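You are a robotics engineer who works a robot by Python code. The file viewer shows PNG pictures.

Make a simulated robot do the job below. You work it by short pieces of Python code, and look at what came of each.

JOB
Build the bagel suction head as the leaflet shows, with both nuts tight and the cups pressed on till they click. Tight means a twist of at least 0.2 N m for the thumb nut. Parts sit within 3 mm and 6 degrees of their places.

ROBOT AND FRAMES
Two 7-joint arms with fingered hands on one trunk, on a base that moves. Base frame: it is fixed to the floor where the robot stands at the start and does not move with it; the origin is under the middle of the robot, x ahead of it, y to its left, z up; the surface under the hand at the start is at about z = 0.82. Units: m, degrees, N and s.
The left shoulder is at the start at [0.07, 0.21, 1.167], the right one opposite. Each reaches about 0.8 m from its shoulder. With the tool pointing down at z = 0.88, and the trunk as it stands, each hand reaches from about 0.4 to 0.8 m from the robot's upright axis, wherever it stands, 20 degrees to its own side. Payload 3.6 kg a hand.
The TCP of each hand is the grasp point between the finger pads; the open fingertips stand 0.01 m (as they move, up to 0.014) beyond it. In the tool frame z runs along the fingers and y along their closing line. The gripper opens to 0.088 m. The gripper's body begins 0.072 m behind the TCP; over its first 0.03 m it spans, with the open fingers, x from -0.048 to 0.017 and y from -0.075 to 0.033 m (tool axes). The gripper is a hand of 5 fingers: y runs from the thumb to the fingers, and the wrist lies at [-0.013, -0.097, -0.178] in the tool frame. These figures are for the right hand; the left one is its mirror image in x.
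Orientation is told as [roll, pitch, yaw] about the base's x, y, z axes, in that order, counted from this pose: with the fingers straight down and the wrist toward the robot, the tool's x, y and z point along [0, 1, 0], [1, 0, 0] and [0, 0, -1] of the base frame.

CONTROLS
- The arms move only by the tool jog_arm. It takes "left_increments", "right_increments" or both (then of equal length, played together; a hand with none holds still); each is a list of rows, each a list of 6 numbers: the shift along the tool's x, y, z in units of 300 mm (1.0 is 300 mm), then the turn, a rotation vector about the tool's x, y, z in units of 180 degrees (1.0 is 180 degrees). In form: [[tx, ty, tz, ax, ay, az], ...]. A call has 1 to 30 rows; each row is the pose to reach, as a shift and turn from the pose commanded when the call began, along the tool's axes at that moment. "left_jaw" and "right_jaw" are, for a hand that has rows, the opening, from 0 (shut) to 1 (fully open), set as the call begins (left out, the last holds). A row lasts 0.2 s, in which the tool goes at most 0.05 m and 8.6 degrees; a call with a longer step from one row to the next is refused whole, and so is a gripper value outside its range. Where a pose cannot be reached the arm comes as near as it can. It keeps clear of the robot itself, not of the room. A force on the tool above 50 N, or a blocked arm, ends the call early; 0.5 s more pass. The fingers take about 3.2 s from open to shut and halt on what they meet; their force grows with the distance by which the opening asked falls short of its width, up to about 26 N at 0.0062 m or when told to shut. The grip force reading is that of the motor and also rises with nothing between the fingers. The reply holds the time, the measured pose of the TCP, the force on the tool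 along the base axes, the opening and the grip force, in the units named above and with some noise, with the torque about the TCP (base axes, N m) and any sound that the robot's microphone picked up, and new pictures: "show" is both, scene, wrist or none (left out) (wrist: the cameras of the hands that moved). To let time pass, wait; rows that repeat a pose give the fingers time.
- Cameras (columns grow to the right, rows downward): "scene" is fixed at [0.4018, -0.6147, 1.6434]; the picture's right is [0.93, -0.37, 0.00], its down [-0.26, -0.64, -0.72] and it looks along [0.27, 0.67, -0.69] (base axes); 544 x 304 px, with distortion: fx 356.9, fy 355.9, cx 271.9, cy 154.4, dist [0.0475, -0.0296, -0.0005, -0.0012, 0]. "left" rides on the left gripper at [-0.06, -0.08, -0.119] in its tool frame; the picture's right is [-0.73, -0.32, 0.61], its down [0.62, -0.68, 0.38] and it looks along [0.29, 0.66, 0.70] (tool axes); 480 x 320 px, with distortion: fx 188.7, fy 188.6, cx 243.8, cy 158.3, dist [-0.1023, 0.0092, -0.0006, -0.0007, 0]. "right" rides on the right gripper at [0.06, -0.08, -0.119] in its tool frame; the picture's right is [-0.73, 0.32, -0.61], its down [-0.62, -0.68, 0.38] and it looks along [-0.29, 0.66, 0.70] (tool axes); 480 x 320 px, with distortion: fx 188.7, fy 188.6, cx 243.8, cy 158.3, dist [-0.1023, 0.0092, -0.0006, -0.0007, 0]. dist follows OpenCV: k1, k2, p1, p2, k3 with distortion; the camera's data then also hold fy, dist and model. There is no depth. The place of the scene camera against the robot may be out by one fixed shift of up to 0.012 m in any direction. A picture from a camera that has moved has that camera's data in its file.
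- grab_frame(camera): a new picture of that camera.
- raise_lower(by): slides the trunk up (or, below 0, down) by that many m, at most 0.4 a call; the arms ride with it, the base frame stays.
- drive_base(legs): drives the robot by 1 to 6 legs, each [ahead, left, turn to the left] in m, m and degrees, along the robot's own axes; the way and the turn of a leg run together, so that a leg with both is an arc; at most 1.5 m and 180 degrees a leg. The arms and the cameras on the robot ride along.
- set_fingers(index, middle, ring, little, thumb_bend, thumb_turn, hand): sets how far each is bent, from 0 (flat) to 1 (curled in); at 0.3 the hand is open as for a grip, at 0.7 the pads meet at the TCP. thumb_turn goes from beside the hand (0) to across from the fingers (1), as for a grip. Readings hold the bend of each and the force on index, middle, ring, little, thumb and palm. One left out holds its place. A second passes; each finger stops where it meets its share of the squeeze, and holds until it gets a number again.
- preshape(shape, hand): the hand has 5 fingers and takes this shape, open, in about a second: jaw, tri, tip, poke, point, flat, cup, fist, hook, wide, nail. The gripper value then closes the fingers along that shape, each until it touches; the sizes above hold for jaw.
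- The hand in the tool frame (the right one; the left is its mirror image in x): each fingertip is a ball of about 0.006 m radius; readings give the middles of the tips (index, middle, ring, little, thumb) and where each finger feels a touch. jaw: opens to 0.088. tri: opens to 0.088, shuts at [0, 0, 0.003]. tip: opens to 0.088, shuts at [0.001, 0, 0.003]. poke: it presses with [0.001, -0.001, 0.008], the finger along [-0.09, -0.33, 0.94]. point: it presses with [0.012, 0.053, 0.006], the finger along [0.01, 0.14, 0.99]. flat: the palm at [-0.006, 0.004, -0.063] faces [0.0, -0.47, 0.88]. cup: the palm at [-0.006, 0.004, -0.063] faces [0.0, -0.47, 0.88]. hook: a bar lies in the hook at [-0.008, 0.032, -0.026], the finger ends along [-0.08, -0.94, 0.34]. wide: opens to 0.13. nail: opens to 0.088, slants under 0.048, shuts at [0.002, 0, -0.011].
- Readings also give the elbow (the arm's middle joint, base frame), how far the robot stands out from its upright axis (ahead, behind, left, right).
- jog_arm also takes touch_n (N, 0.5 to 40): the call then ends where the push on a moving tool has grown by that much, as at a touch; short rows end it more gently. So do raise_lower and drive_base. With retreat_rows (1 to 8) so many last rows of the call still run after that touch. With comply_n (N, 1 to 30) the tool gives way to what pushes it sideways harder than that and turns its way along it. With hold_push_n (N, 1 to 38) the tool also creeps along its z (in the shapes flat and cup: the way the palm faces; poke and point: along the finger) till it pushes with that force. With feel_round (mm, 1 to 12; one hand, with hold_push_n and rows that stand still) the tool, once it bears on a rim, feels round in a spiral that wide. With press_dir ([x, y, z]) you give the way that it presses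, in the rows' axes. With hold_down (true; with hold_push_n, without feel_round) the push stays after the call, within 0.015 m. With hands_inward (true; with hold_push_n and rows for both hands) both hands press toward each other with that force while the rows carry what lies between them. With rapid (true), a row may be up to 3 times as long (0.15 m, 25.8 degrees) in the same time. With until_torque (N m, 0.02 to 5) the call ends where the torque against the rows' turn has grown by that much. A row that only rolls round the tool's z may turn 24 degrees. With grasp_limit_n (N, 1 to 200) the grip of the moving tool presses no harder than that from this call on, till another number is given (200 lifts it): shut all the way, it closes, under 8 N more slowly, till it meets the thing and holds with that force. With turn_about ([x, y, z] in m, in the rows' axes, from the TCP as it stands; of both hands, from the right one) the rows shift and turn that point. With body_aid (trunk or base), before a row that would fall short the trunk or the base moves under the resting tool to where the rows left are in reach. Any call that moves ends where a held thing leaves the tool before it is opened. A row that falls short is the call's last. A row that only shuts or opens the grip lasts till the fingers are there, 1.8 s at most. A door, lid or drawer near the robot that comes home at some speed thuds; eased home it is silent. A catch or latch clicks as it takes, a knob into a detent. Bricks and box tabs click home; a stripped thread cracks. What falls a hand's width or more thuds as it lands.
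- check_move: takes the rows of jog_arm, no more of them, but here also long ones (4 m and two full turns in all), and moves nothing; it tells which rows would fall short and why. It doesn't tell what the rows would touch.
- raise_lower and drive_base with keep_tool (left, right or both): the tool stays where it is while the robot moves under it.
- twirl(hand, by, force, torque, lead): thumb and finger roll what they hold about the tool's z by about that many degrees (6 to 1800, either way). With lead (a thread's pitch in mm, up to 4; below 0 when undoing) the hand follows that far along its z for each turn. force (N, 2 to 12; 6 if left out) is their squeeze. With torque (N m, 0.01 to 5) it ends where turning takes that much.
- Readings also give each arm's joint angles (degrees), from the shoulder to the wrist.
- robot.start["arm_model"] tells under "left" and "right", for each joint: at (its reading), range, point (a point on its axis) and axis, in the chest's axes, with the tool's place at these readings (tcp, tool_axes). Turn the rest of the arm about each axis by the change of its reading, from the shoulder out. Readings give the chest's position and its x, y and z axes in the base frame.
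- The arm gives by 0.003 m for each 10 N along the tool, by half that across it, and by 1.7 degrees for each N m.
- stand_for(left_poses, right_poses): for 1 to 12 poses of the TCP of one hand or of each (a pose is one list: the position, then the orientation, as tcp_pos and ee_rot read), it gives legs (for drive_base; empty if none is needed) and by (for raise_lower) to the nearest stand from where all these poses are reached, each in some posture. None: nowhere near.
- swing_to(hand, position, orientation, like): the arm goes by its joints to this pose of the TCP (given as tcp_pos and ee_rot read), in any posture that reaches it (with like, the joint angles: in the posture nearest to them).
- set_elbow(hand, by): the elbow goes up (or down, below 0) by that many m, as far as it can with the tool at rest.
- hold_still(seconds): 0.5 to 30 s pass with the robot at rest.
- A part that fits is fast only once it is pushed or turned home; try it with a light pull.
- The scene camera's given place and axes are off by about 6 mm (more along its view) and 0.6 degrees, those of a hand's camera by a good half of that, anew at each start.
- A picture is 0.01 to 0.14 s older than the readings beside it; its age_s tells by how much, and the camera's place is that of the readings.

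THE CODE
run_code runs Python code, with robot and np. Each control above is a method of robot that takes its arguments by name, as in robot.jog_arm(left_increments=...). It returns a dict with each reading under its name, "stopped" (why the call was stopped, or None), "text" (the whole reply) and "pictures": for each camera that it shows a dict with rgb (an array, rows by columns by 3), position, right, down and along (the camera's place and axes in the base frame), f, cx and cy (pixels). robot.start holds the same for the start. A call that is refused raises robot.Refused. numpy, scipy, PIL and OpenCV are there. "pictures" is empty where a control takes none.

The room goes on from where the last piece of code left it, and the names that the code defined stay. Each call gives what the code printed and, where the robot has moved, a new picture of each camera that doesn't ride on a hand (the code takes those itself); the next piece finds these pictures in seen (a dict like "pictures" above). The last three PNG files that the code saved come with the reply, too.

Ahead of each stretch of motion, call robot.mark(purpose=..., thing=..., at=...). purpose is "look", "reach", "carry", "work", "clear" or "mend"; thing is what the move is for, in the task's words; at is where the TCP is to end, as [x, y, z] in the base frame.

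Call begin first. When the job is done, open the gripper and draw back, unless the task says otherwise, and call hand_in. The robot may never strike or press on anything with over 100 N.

Request:
begin()

```text
The code runs in /workdir/runs/start0.
time: 0.0
left_tcp_pos: [0.5343, 0.1926, 1.1571]
left_ee_rot: [0.1, 0.1, 0.0]
left_force: [-0.1, 0.7, -1.1]
left_torque: [-0.03, -0.01, 0.03]
left_gripper_width: 0.0879
left_gripper_force: 0.1
left_shape: jaw
left_bend: [0.3, 0.3, 0.3, 0.3, 0.3, 0.97]
left_finger forces: [0.1, 0.0, 0.1, 0.1, 0.1, 0.1]
left_fingertips: [[-0.0052, 0.0492, 0.0021], [0.0088, 0.0497, 0.0029], [0.0229, 0.0504, 0.0006], [0.0359, 0.0477, -0.0162], [0.0, -0.0495, 0.0013]]
left_joint angles: [119.4, 51.1, -95.8, 107.4, 81.8, -80.2, 57.2]
left_elbow: [0.2583, 0.4302, 1.2712]
right_tcp_pos: [0.5545, -0.2089, 1.1973]
right_ee_rot: [-0.1, 0.1, -0.1]
right_force: [0.8, 0.0, 0.1]
right_torque: [-0.03, 0.0, -0.03]
right_gripper_width: 0.0878
right_gripper_force: 0.0
right_shape: jaw
right_bend: [0.3, 0.3, 0.3, 0.3, 0.3, 0.97]
right_finger forces: [0.0, 0.0, 0.0, 0.1, 0.0, 0.1]
right_fingertips: [[0.005, 0.0489, 0.0018], [-0.0084, 0.0499, 0.0034], [-0.0229, 0.0506, -0.0004], [-0.0361, 0.0484, -0.0163], [-0.0001, -0.0498, 0.0011]]
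right_joint angles: [123.9, 48.8, -97.0, 98.0, 86.6, -81.0, 49.6]
right_elbow: [0.2552, -0.4223, 1.2897]
trunk travel left (down, up): [-0.703, 0.237]
robot x, y, heading: [-0.0022, -0.003, 0.1]
stands out: [0.617, 0.267, 0.498, 0.491]
chest position: [0.0047, 0.0011, 1.1672]
chest axes: [[1.0, 0.0, -0.0029], [0.0, 1.0, 0.0], [0.0029, 0.0, 1.0]]
at 0 s; pictures: scene
```

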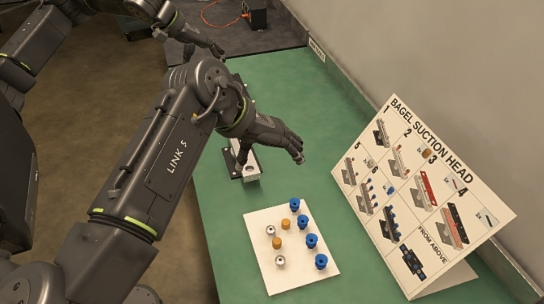

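```python
from PIL import Image
import cv2
def save(p,name,s=2,crop=None):
    im=Image.fromarray(np.asarray(p['rgb']).astype(np.uint8))
    if crop: im=im.crop(crop)
    im=im.resize((int(im.width*s),int(im.height*s)),Image.LANCZOS); im.save(name)
P={}
for c in ['scene','left','right']:
    r=robot.grab_frame(camera=c)
    P[c]=r['pictures'][c]
    print({k:v for k,v in P[c].items() if k!='rgb'})
    save(P[c],c+'.png',3)
print(robot.start.keys()); print(robot.start['arm_model'])
```

```text
{'position': array([ 0.4018, -0.6147,  1.6434]), 'right': array([ 0.929 , -0.3701,  0.    ]), 'down': array([-0.2555, -0.6413, -0.7235]), 'along': array([ 0.2677,  0.6721, -0.6903]), 'f': 356.9, 'cx': 271.9, 'cy': 154.4, 'fy': 355.9, 'dist': array([ 0.0475, -0.0296, -0.0005, -0.0012,  0.    ]), 'model': 'radial', 'age_s': 0.052}
{'position': array([0.4547, 0.1321, 1.275 ]), 'right': array([-0.3226, -0.7264, -0.6068]), 'down': array([-0.682 ,  0.6229, -0.3833]), 'along': array([ 0.6564,  0.2903, -0.6963]), 'f': 188.7, 'cx': 243.8, 'cy': 158.3, 'fy': 188.6, 'dist': array([-0.1023,  0.0092, -0.0006, -0.0007,  0.    ]), 'model': 'radial', 'age_s': 0.024}
{'position': array([ 0.4729, -0.1496,  1.3159]), 'right': array([ 0.3226, -0.7276,  0.6054]), 'down': array([-0.6829, -0.6219, -0.3833]), 'along': array([ 0.6554, -0.2898, -0.6975]), 'f': 188.7, 'cx': 243.8, 'cy': 158.3, 'fy': 188.6, 'dist': array([-0.1023,  0.0092, -0.0006, -0.0007,  0.    ]), 'model': 'radial', 'age_s': 0.036}
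dict_keys(['stopped', 'text', 'time', 'left_tcp_pos', 'left_ee_rot', 'left_force', 'left_torque', 'left_gripper_width', 'left_gripper_force', 'left_shape', 'left_bend', 'left_finger forces', 'left_fingertips', 'left_joint angles', 'left_elbow', 'right_tcp_pos', 'right_ee_rot', 'right_force', 'right_torque', 'right_gripper_width', 'right_gripper_force', 'right_shape', 'right_bend', 'right_finger forces', 'right_fingertips', 'right_joint angles', 'right_elbow', 'trunk travel left (down, up)', 'robot x, y, heading', 'stands out', 'chest position', 'chest axes', 'pictures', 'arm_model'])
{'left': {'at': [119.4, 51.11, -95.82, 107.36, 81.75, -80.21, 57.21], 'range': [[-66.0, 170.0], [-23.0, 147.0], [-147.0, 147.0], [2.0, 144.0], [-164.0, 164.0], [-81.0, 81.0], [-172.0, 172.0]], 'point': [[0.0667, 0.1424, 0.0003], [0.0667, 0.2103, 0.0003], [0.1169, 0.2819, 0.0288], [0.2553, 0.4309, 0.1039], [0.3259, 0.3699, 0.1326], [0.4304, 0.2059, 0.1698], [0.4637, 0.2059, 0.126]], 'axis': [[0.0, -1.0, 0.0], [-0.4933, 0.0, 0.8699], [-0.5461, -0.7784, -0.3097], [0.4221, 0.0637, -0.9043], [-0.5277, 0.8283, -0.188], [-0.6689, -0.5417, -0.509], [-0.6056, 0.0, 0.7958]], 'slides': [False, False, False, False, False, False, False], 'tcp': [0.5281, 0.1933, -0.0076], 'tool_axes': [[-0.0001, 1.0, -0.0001], [1.0, 0.0001, 0.0047], [0.0047, -0.0001, -1.0]]}, 'right': {'at': [123.9, 48.85, -97.05, 97.99, 86.57, -80.95, 49.6], 'range': [[-66.0, 170.0], [-23.0, 147.0], [-147.0, 147.0], [2.0, 144.0], [-164.0, 164.0], [-81.0, 81.0], [-172.0, 172.0]], 'point': [[0.0667, -0.1424, 0.0003], [0.0667, -0.2103, 0.0003], [0.1168, -0.2796, 0.0343], [0.2539, -0.4223, 0.1226], [0.3289, -0.3713, 0.159], [0.4487, -0.2225, 0.211], [0.482, -0.2225, 0.1672]], 'axis': [[0.0, -1.0, 0.0], [0.5601, 0.0, -0.8284], [0.5452, -0.7529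, 0.3686], [-0.4793, 0.0808, 0.8739], [0.6054, 0.7514, 0.2626], [0.6057, -0.6489, 0.4606], [0.6052, -0.0002, -0.7961]], 'slides': [False, False, False, False, False, False, False], 'tcp': [0.5464, -0.2099, 0.0336], 'tool_axes': [[0.0009, 1.0, 0.0005], [1.0, -0.0009, 0.0043], [0.0043, 0.0005, -1.0]]}}
at 0 s; pictures: scene.png, left.png, right.png
```

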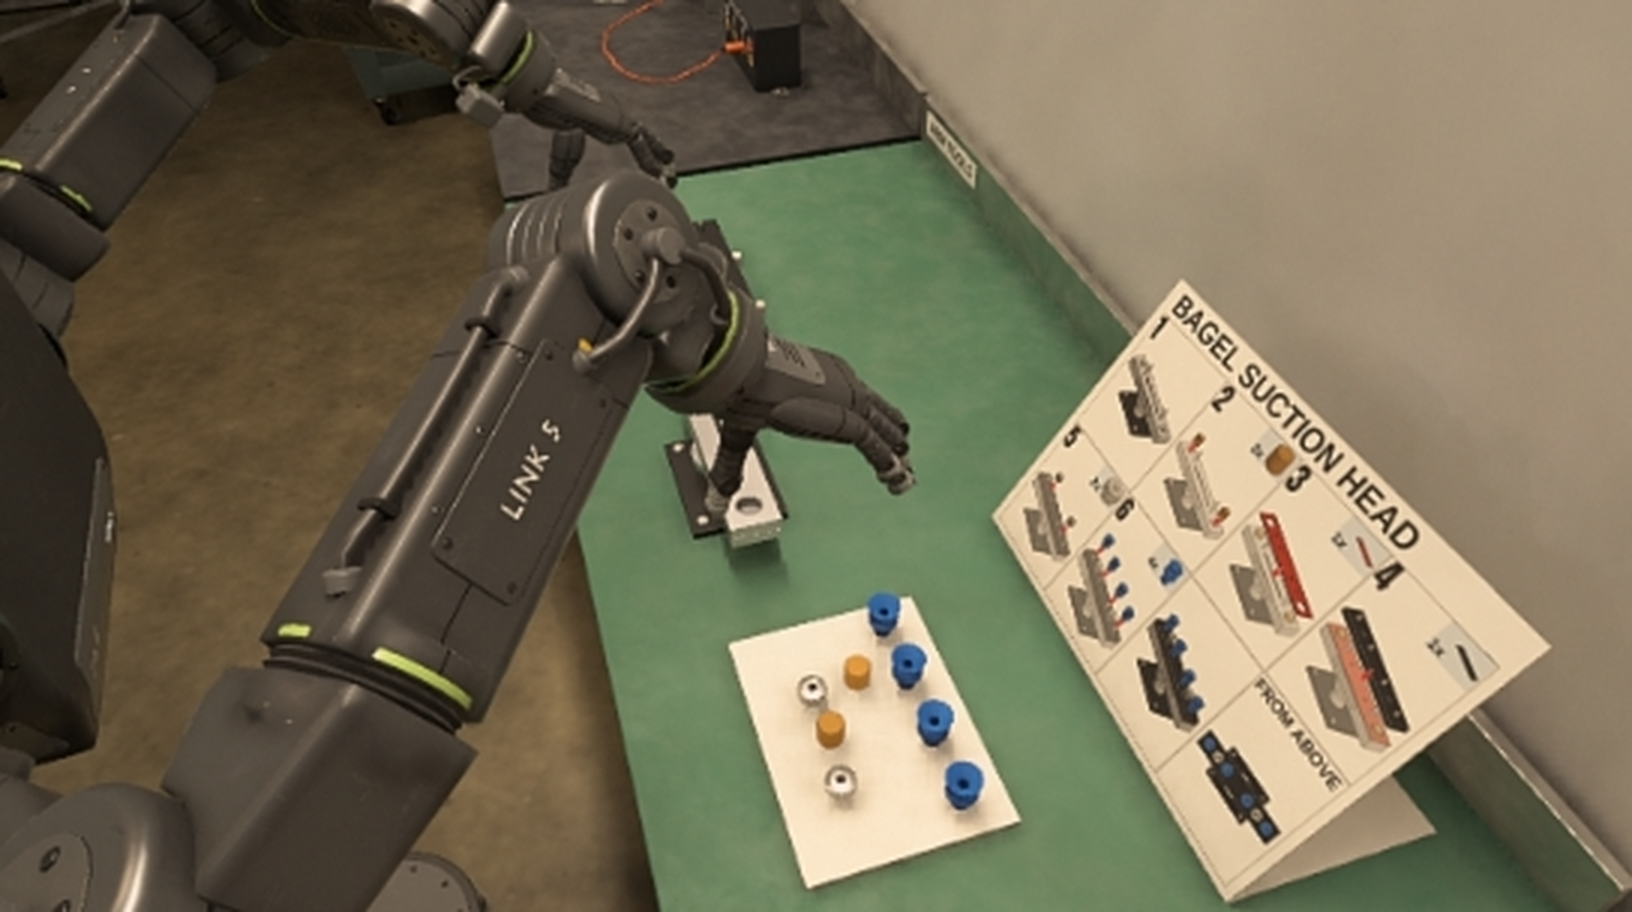

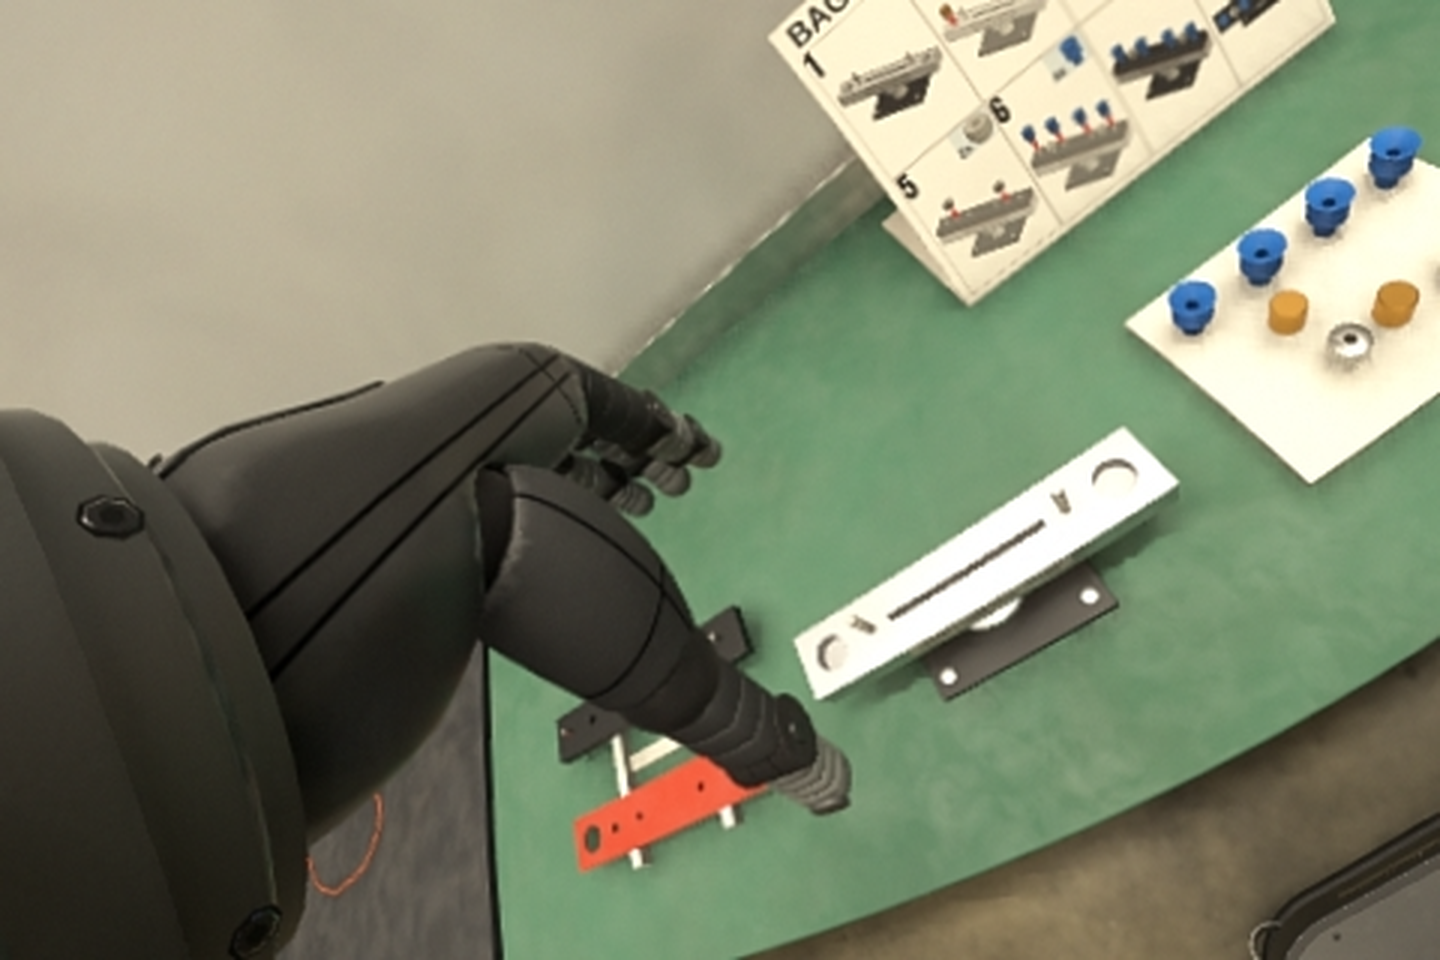

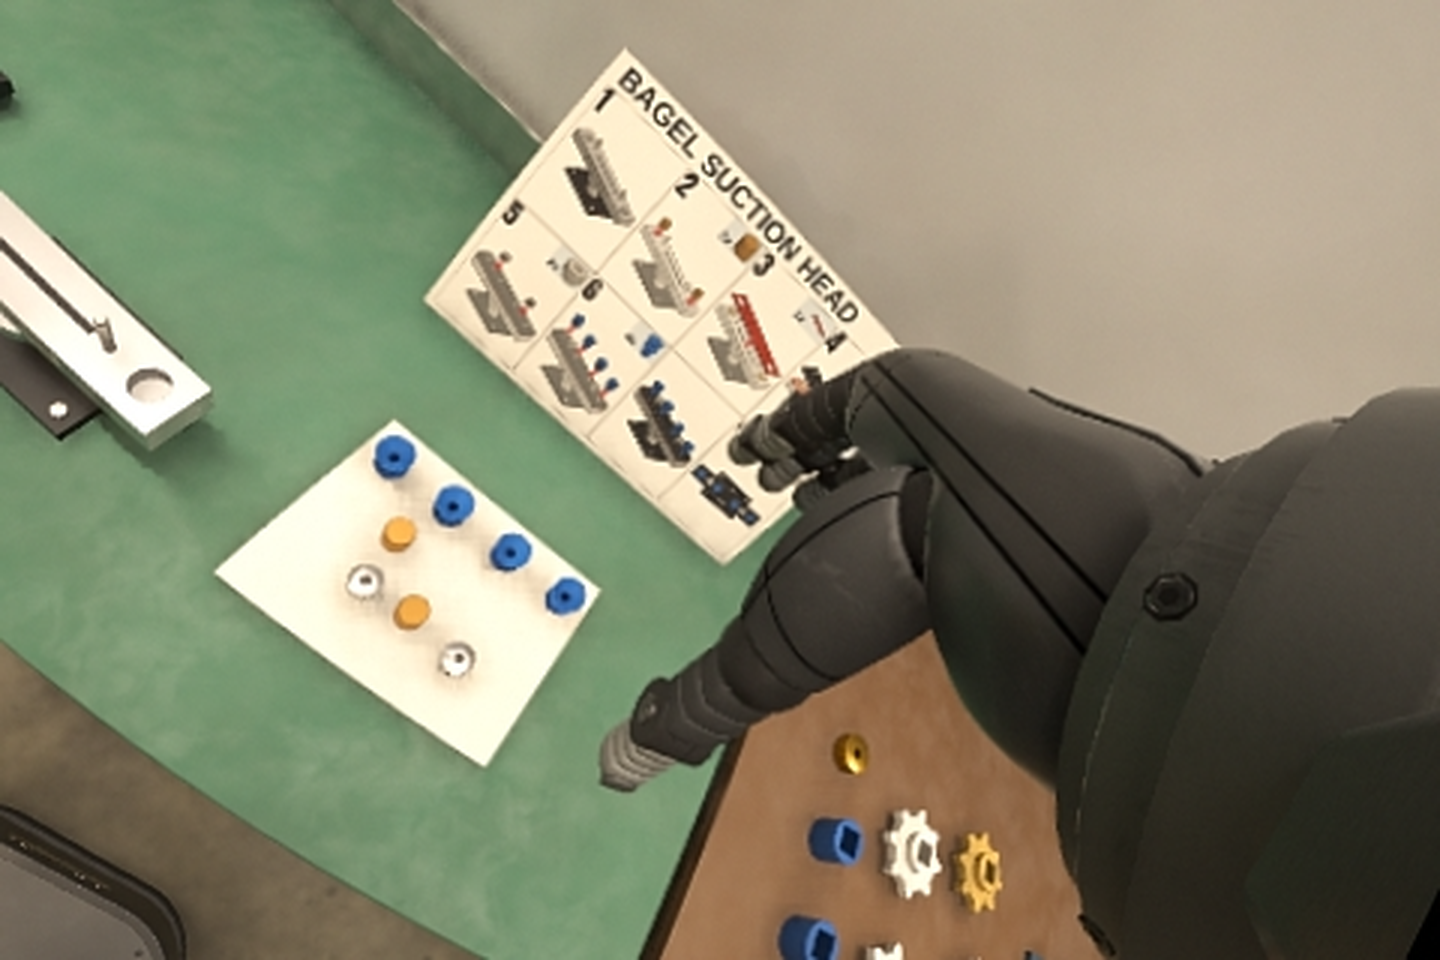

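```python
def grab(c,n=8):
    ims=[];ps=[]
    for i in range(n):
        p=robot.grab_frame(camera=c)['pictures'][c]; ims.append(np.asarray(p['rgb']).astype(float)); ps.append(p)
    q=dict(p); q['rgb']=np.mean(ims,0).round().astype(np.uint8)
    for k in ['position','right','down','along']: q[k]=np.mean([x[k] for x in ps],0)
    return q
def Kof(p): return np.array([[p['f'],0,p['cx']],[0,p['fy'],p['cy']],[0,0,1.]])
def Rof(p):
    R=np.array([p['right'],p['down'],p['along']]); u,_,v=np.linalg.svd(R); return u@v
def ray(p,uv):
    n=cv2.undistortPointsIter(np.array([[uv]],float),Kof(p),np.array(p['dist'],float),None,None,(3,100,1e-10))[0,0]
    d=Rof(p).T@np.array([n[0],n[1],1]); return np.array(p['position']),d/np.linalg.norm(d)
def onz(p,uv,z):
    o,d=ray(p,uv); return o+d*(z-o[2])/d[2]
def proj(p,X):
    X=np.asarray(X,float); sh=X.shape[:-1]
    Y=(X.reshape(-1,3)-p['position'])@Rof(p).T
    return cv2.projectPoints(Y,np.zeros(3),np.zeros(3),Kof(p),np.array(p['dist'],float))[0].reshape(*sh,2)
def tri(obs):
    A=np.zeros((3,3));b=np.zeros(3);rs=[]
    for p,uv in obs:
        o,d=ray(p,uv);M=np.eye(3)-np.outer(d,d);A+=M;b+=M@o;rs.append((o,M))
    X=np.linalg.solve(A,b);return X,[round(1000*np.linalg.norm(M@(X-o)),1) for o,M in rs]
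def ortho(p,z,xr,yr,res=0.0004):
    # up = +x, left = +y
    xs=np.arange(xr[1],xr[0],-res);ys=np.arange(yr[1],yr[0],-res)
    X=np.stack(list(np.meshgrid(xs,ys,indexing='ij'))+[np.full((len(xs),len(ys)),z)],-1)
    uv=proj(p,X).astype(np.float32)
    return cv2.remap(np.asarray(p['rgb']),uv[...,0],uv[...,1],cv2.INTER_CUBIC)
np.set_printoptions(precision=4,suppress=True,linewidth=150)
P0={c:grab(c,12) for c in ['scene','left','right']}
def rect(p,cs,W=1500,H=1000):
    n=np.array([cv2.undistortPoints(np.array([[c]],float),Kof(p),np.array(p['dist'],float))[0,0] for c in cs],np.float32)
    Hm=cv2.getPerspectiveTransform(np.float32([[0,0],[W,0],[W,H],[0,H]]),n)
    g=np.stack(list(np.meshgrid(np.arange(W),np.arange(H)))+[np.ones((H,W))],-1)@Hm.T
    g=g/g[...,2:]
    uv=cv2.projectPoints(g.reshape(-1,3),np.zeros(3),np.zeros(3),Kof(p),np.array(p['dist'],float))[0].reshape(H,W,2).astype(np.float32)
    return cv2.remap(p['rgb'],uv[...,0],uv[...,1],cv2.INTER_LANCZOS4)
Image.fromarray(rect(P0['scene'],np.array([[1182,278],[1551,646],[1230,902],[992,517]])/3-.33)).save('l1.png')
Image.fromarray(rect(P0['right'],np.array([[625,47],[935,390],[722,565],[424,300]])/3-.33)).save('l2.png')
save(P0['left'],'l3.png',7,(250,0,460,110))
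```

```text
at 0 s; pictures: l1.png, l2.png, l3.png
```

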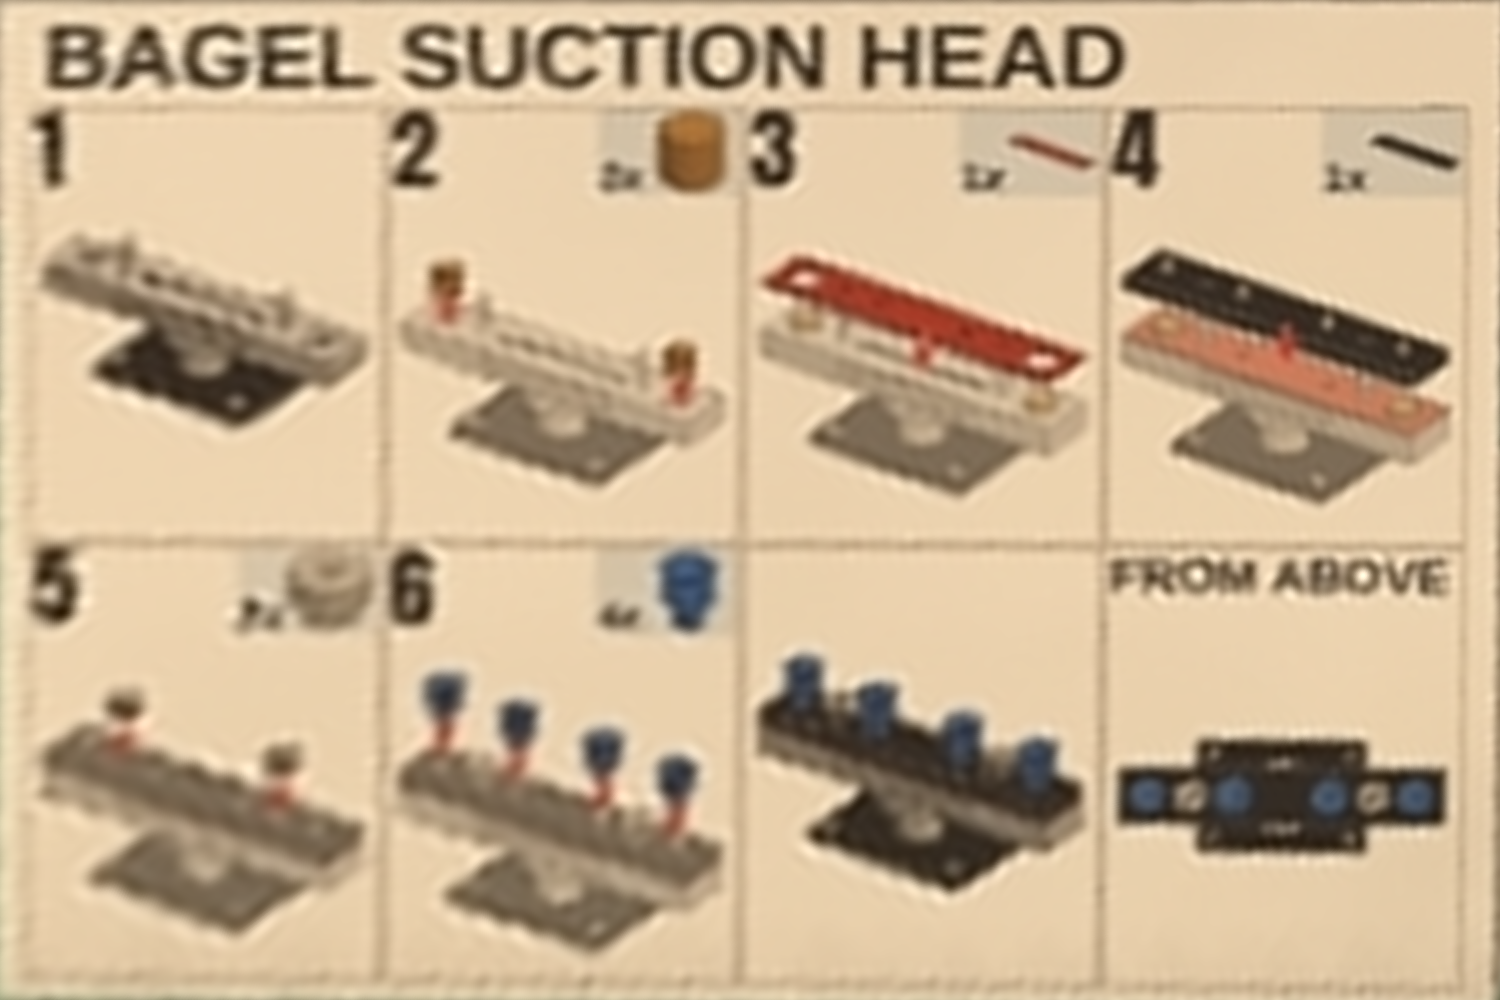

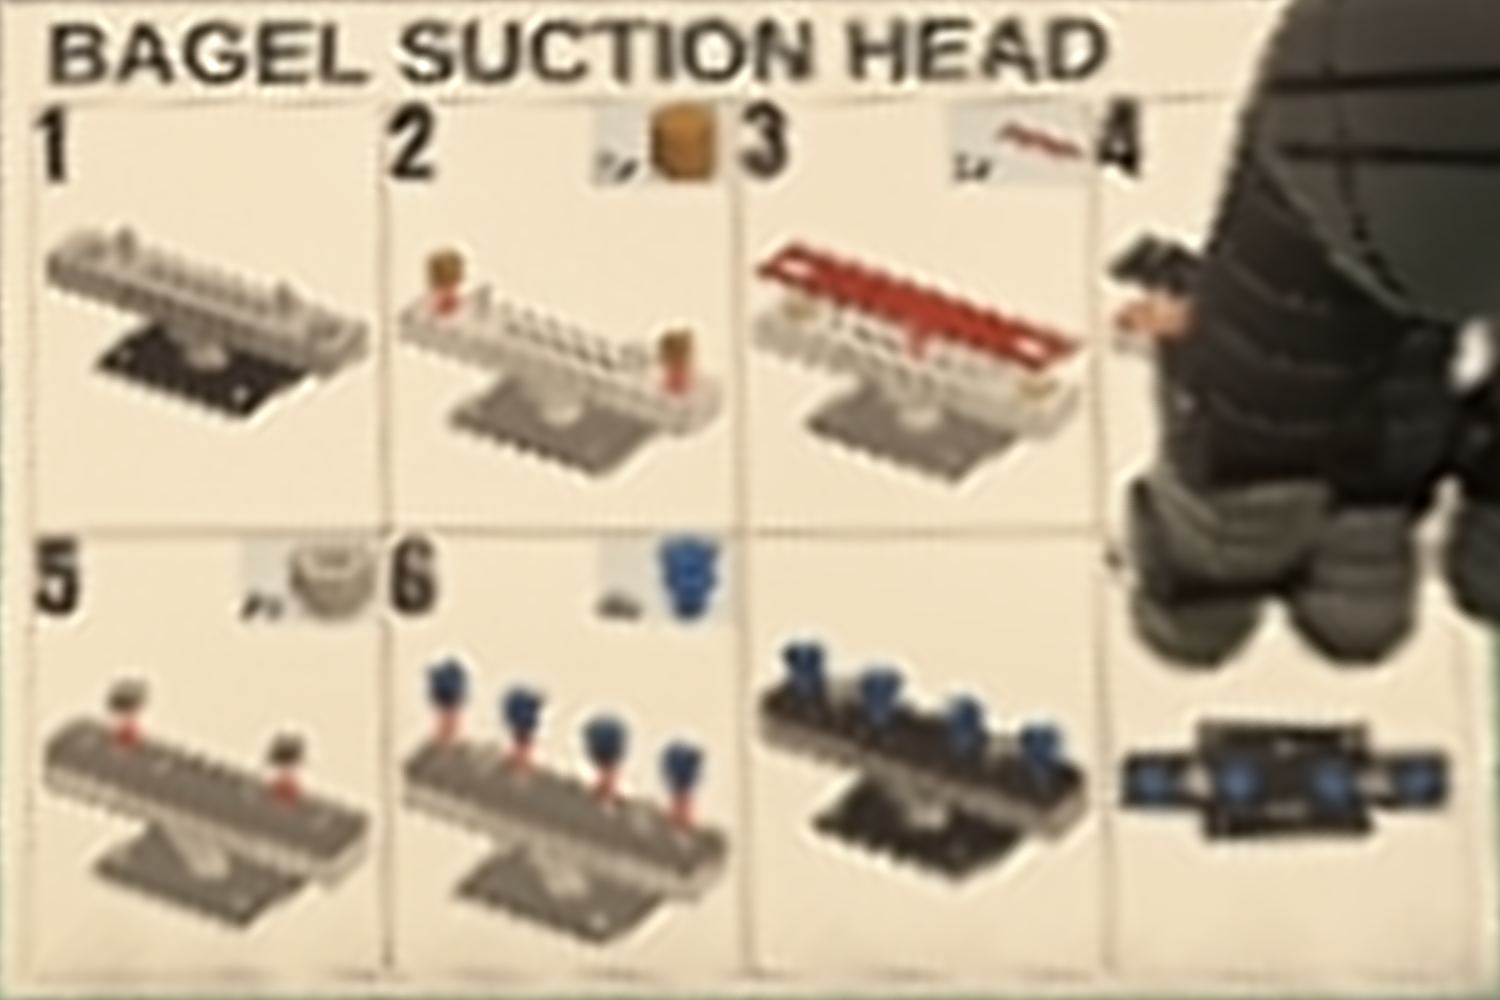

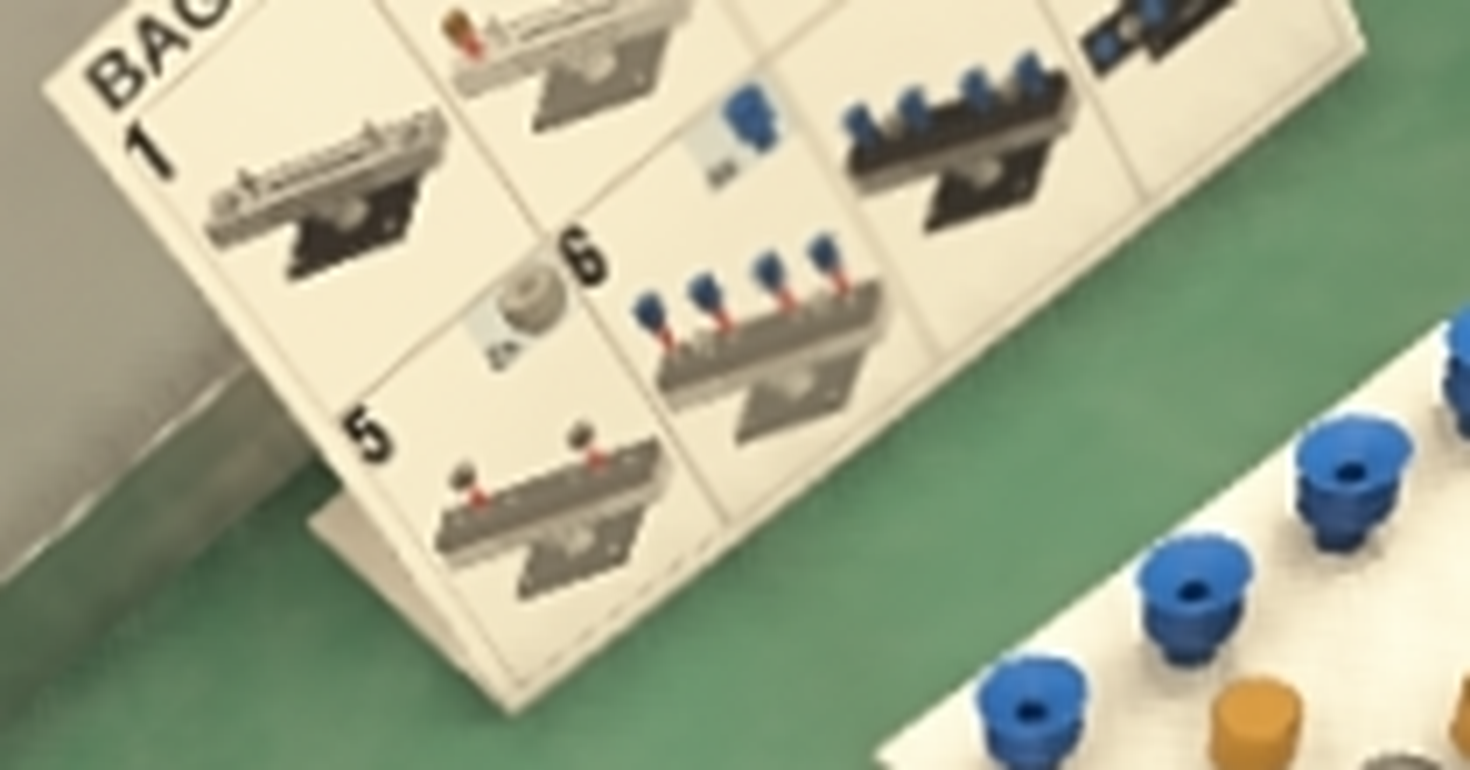

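```python
from PIL import ImageDraw
def zoom(p,name,crop,s=8,pts=None,step=10,gamma=1.0,lines=None):
    a=np.asarray(p['rgb']).astype(float)
    a=(255*(a/255)**gamma).astype(np.uint8)
    im=Image.fromarray(a).crop(crop); im=im.resize((im.width*s,im.height*s),Image.BICUBIC)
    d=ImageDraw.Draw(im)
    f=lambda u,v:((u-crop[0]+.5)*s,(v-crop[1]+.5)*s)
    for u in range((crop[0]//step+1)*step,crop[2],step):
        x,_=f(u,0); d.line([x,0,x,8],fill=(255,0,255)); d.text((x+2,8),str(u),fill=(255,0,255))
        for v in range((crop[1]//step+1)*step,crop[3],step):
            x,y=f(u,v); d.rectangle([x-1,y-1,x,y],fill=(255,0,255))
    for v in range((crop[1]//step+1)*step,crop[3],step):
        _,y=f(0,v); d.line([0,y,8,y],fill=(255,0,255)); d.text((10,y-5),str(v),fill=(255,0,255))
    if pts is not None:
        for uv in proj(p,np.array(pts)):
            x,y=f(*uv); d.line([x-5,y,x+5,y],fill=(0,255,255)); d.line([x,y-5,x,y+5],fill=(0,255,255))
    if lines is not None:
        for L in lines:
            d.line([f(*uv) for uv in proj(p,np.array(L))],fill=(0,255,255))
    if name: im.save(name)
    return im
zoom(P0['left'],'a.png',(255,130,405,240),9)
zoom(P0['right'],'b.png',(0,55,210,260),6)
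zoom(P0['left'],'c.png',(365,35,480,165),8)
```

```text
at 0 s; pictures: a.png, b.png, c.png
```

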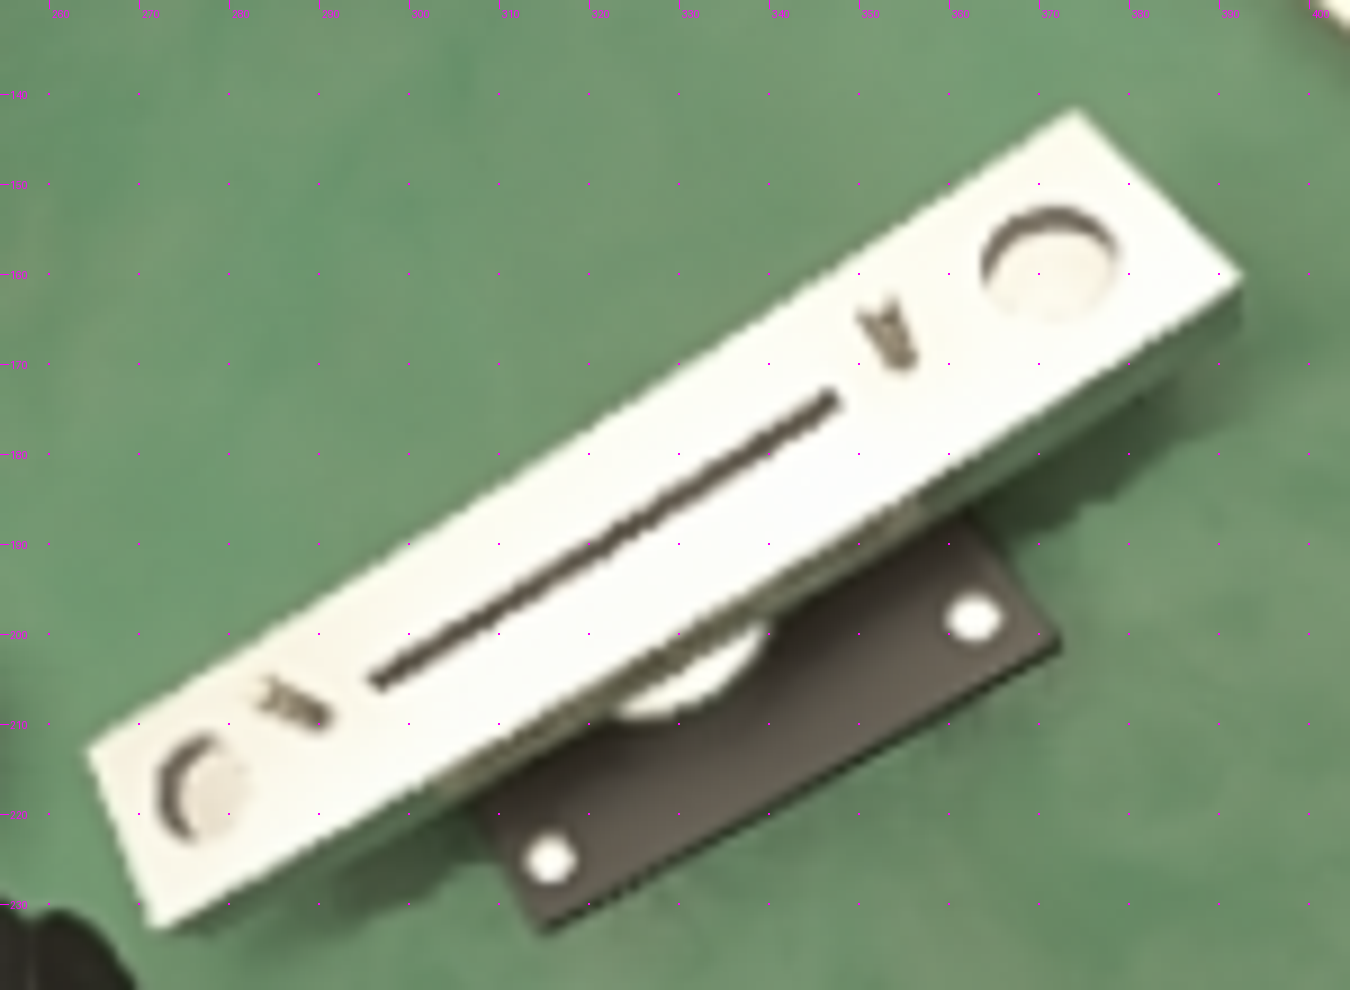

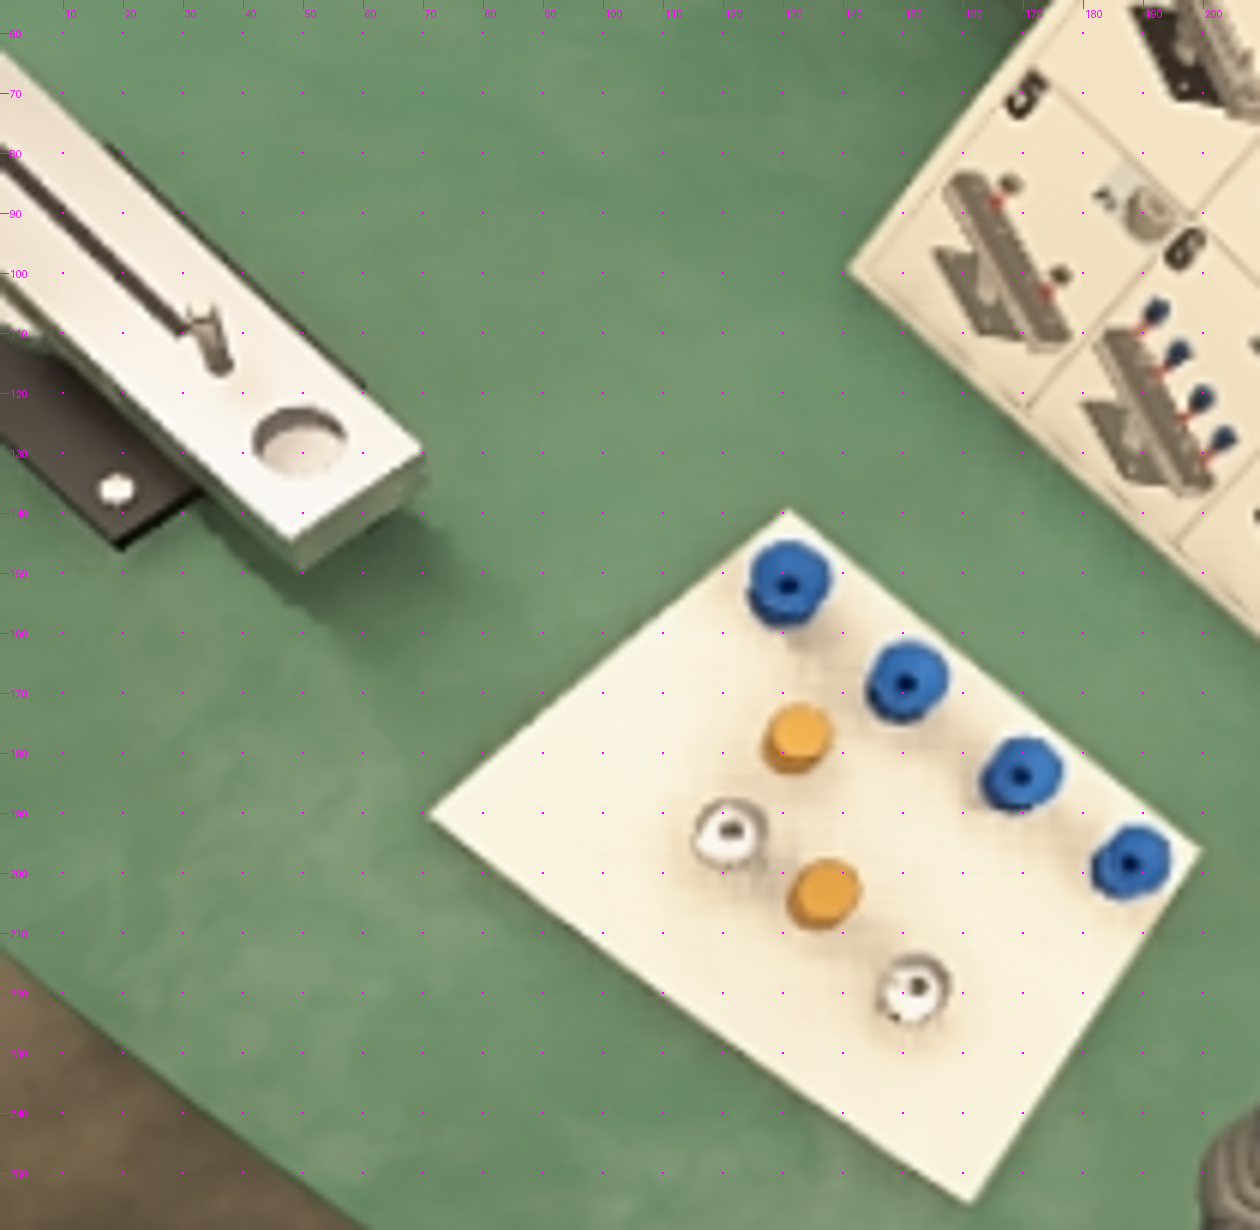

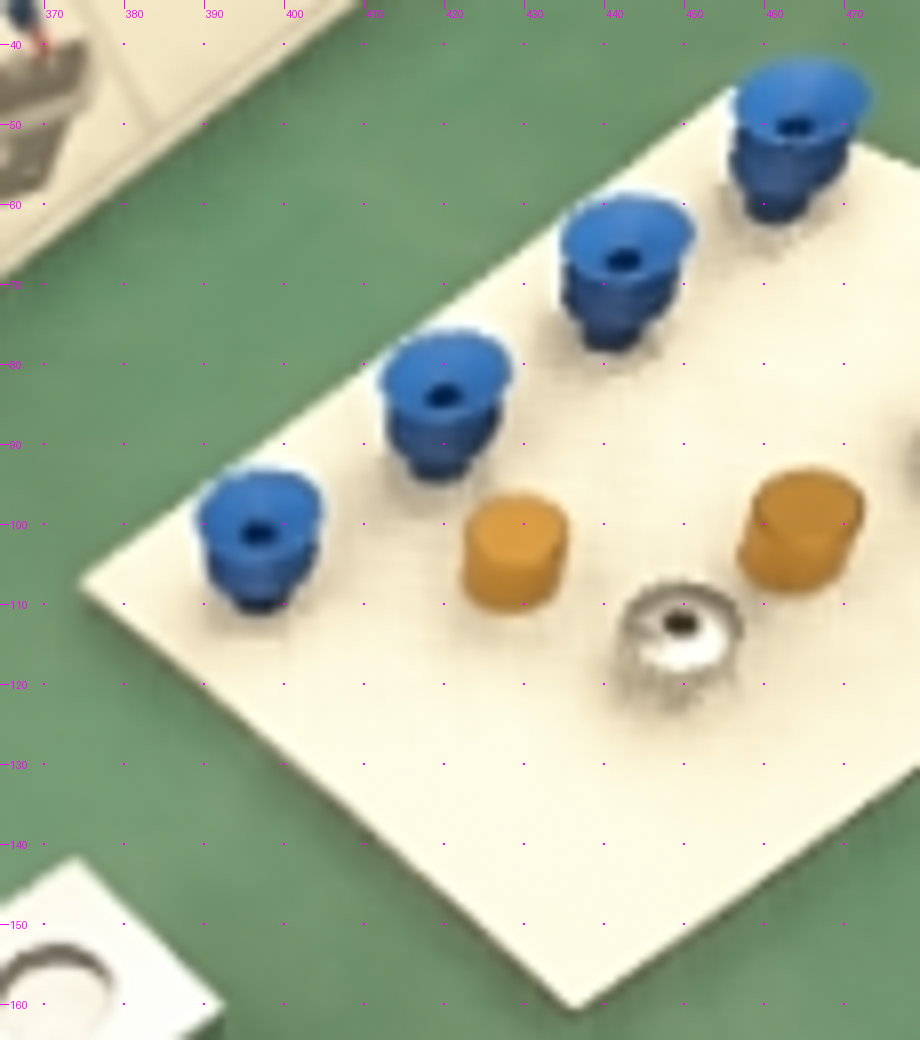

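```python
zoom(P0['scene'],'a.png',(215,130,350,304),7)
zoom(P0['left'],'b.png',(170,190,290,300),9,gamma=0.7)
```

```text
at 0 s; pictures: a.png, b.png
```

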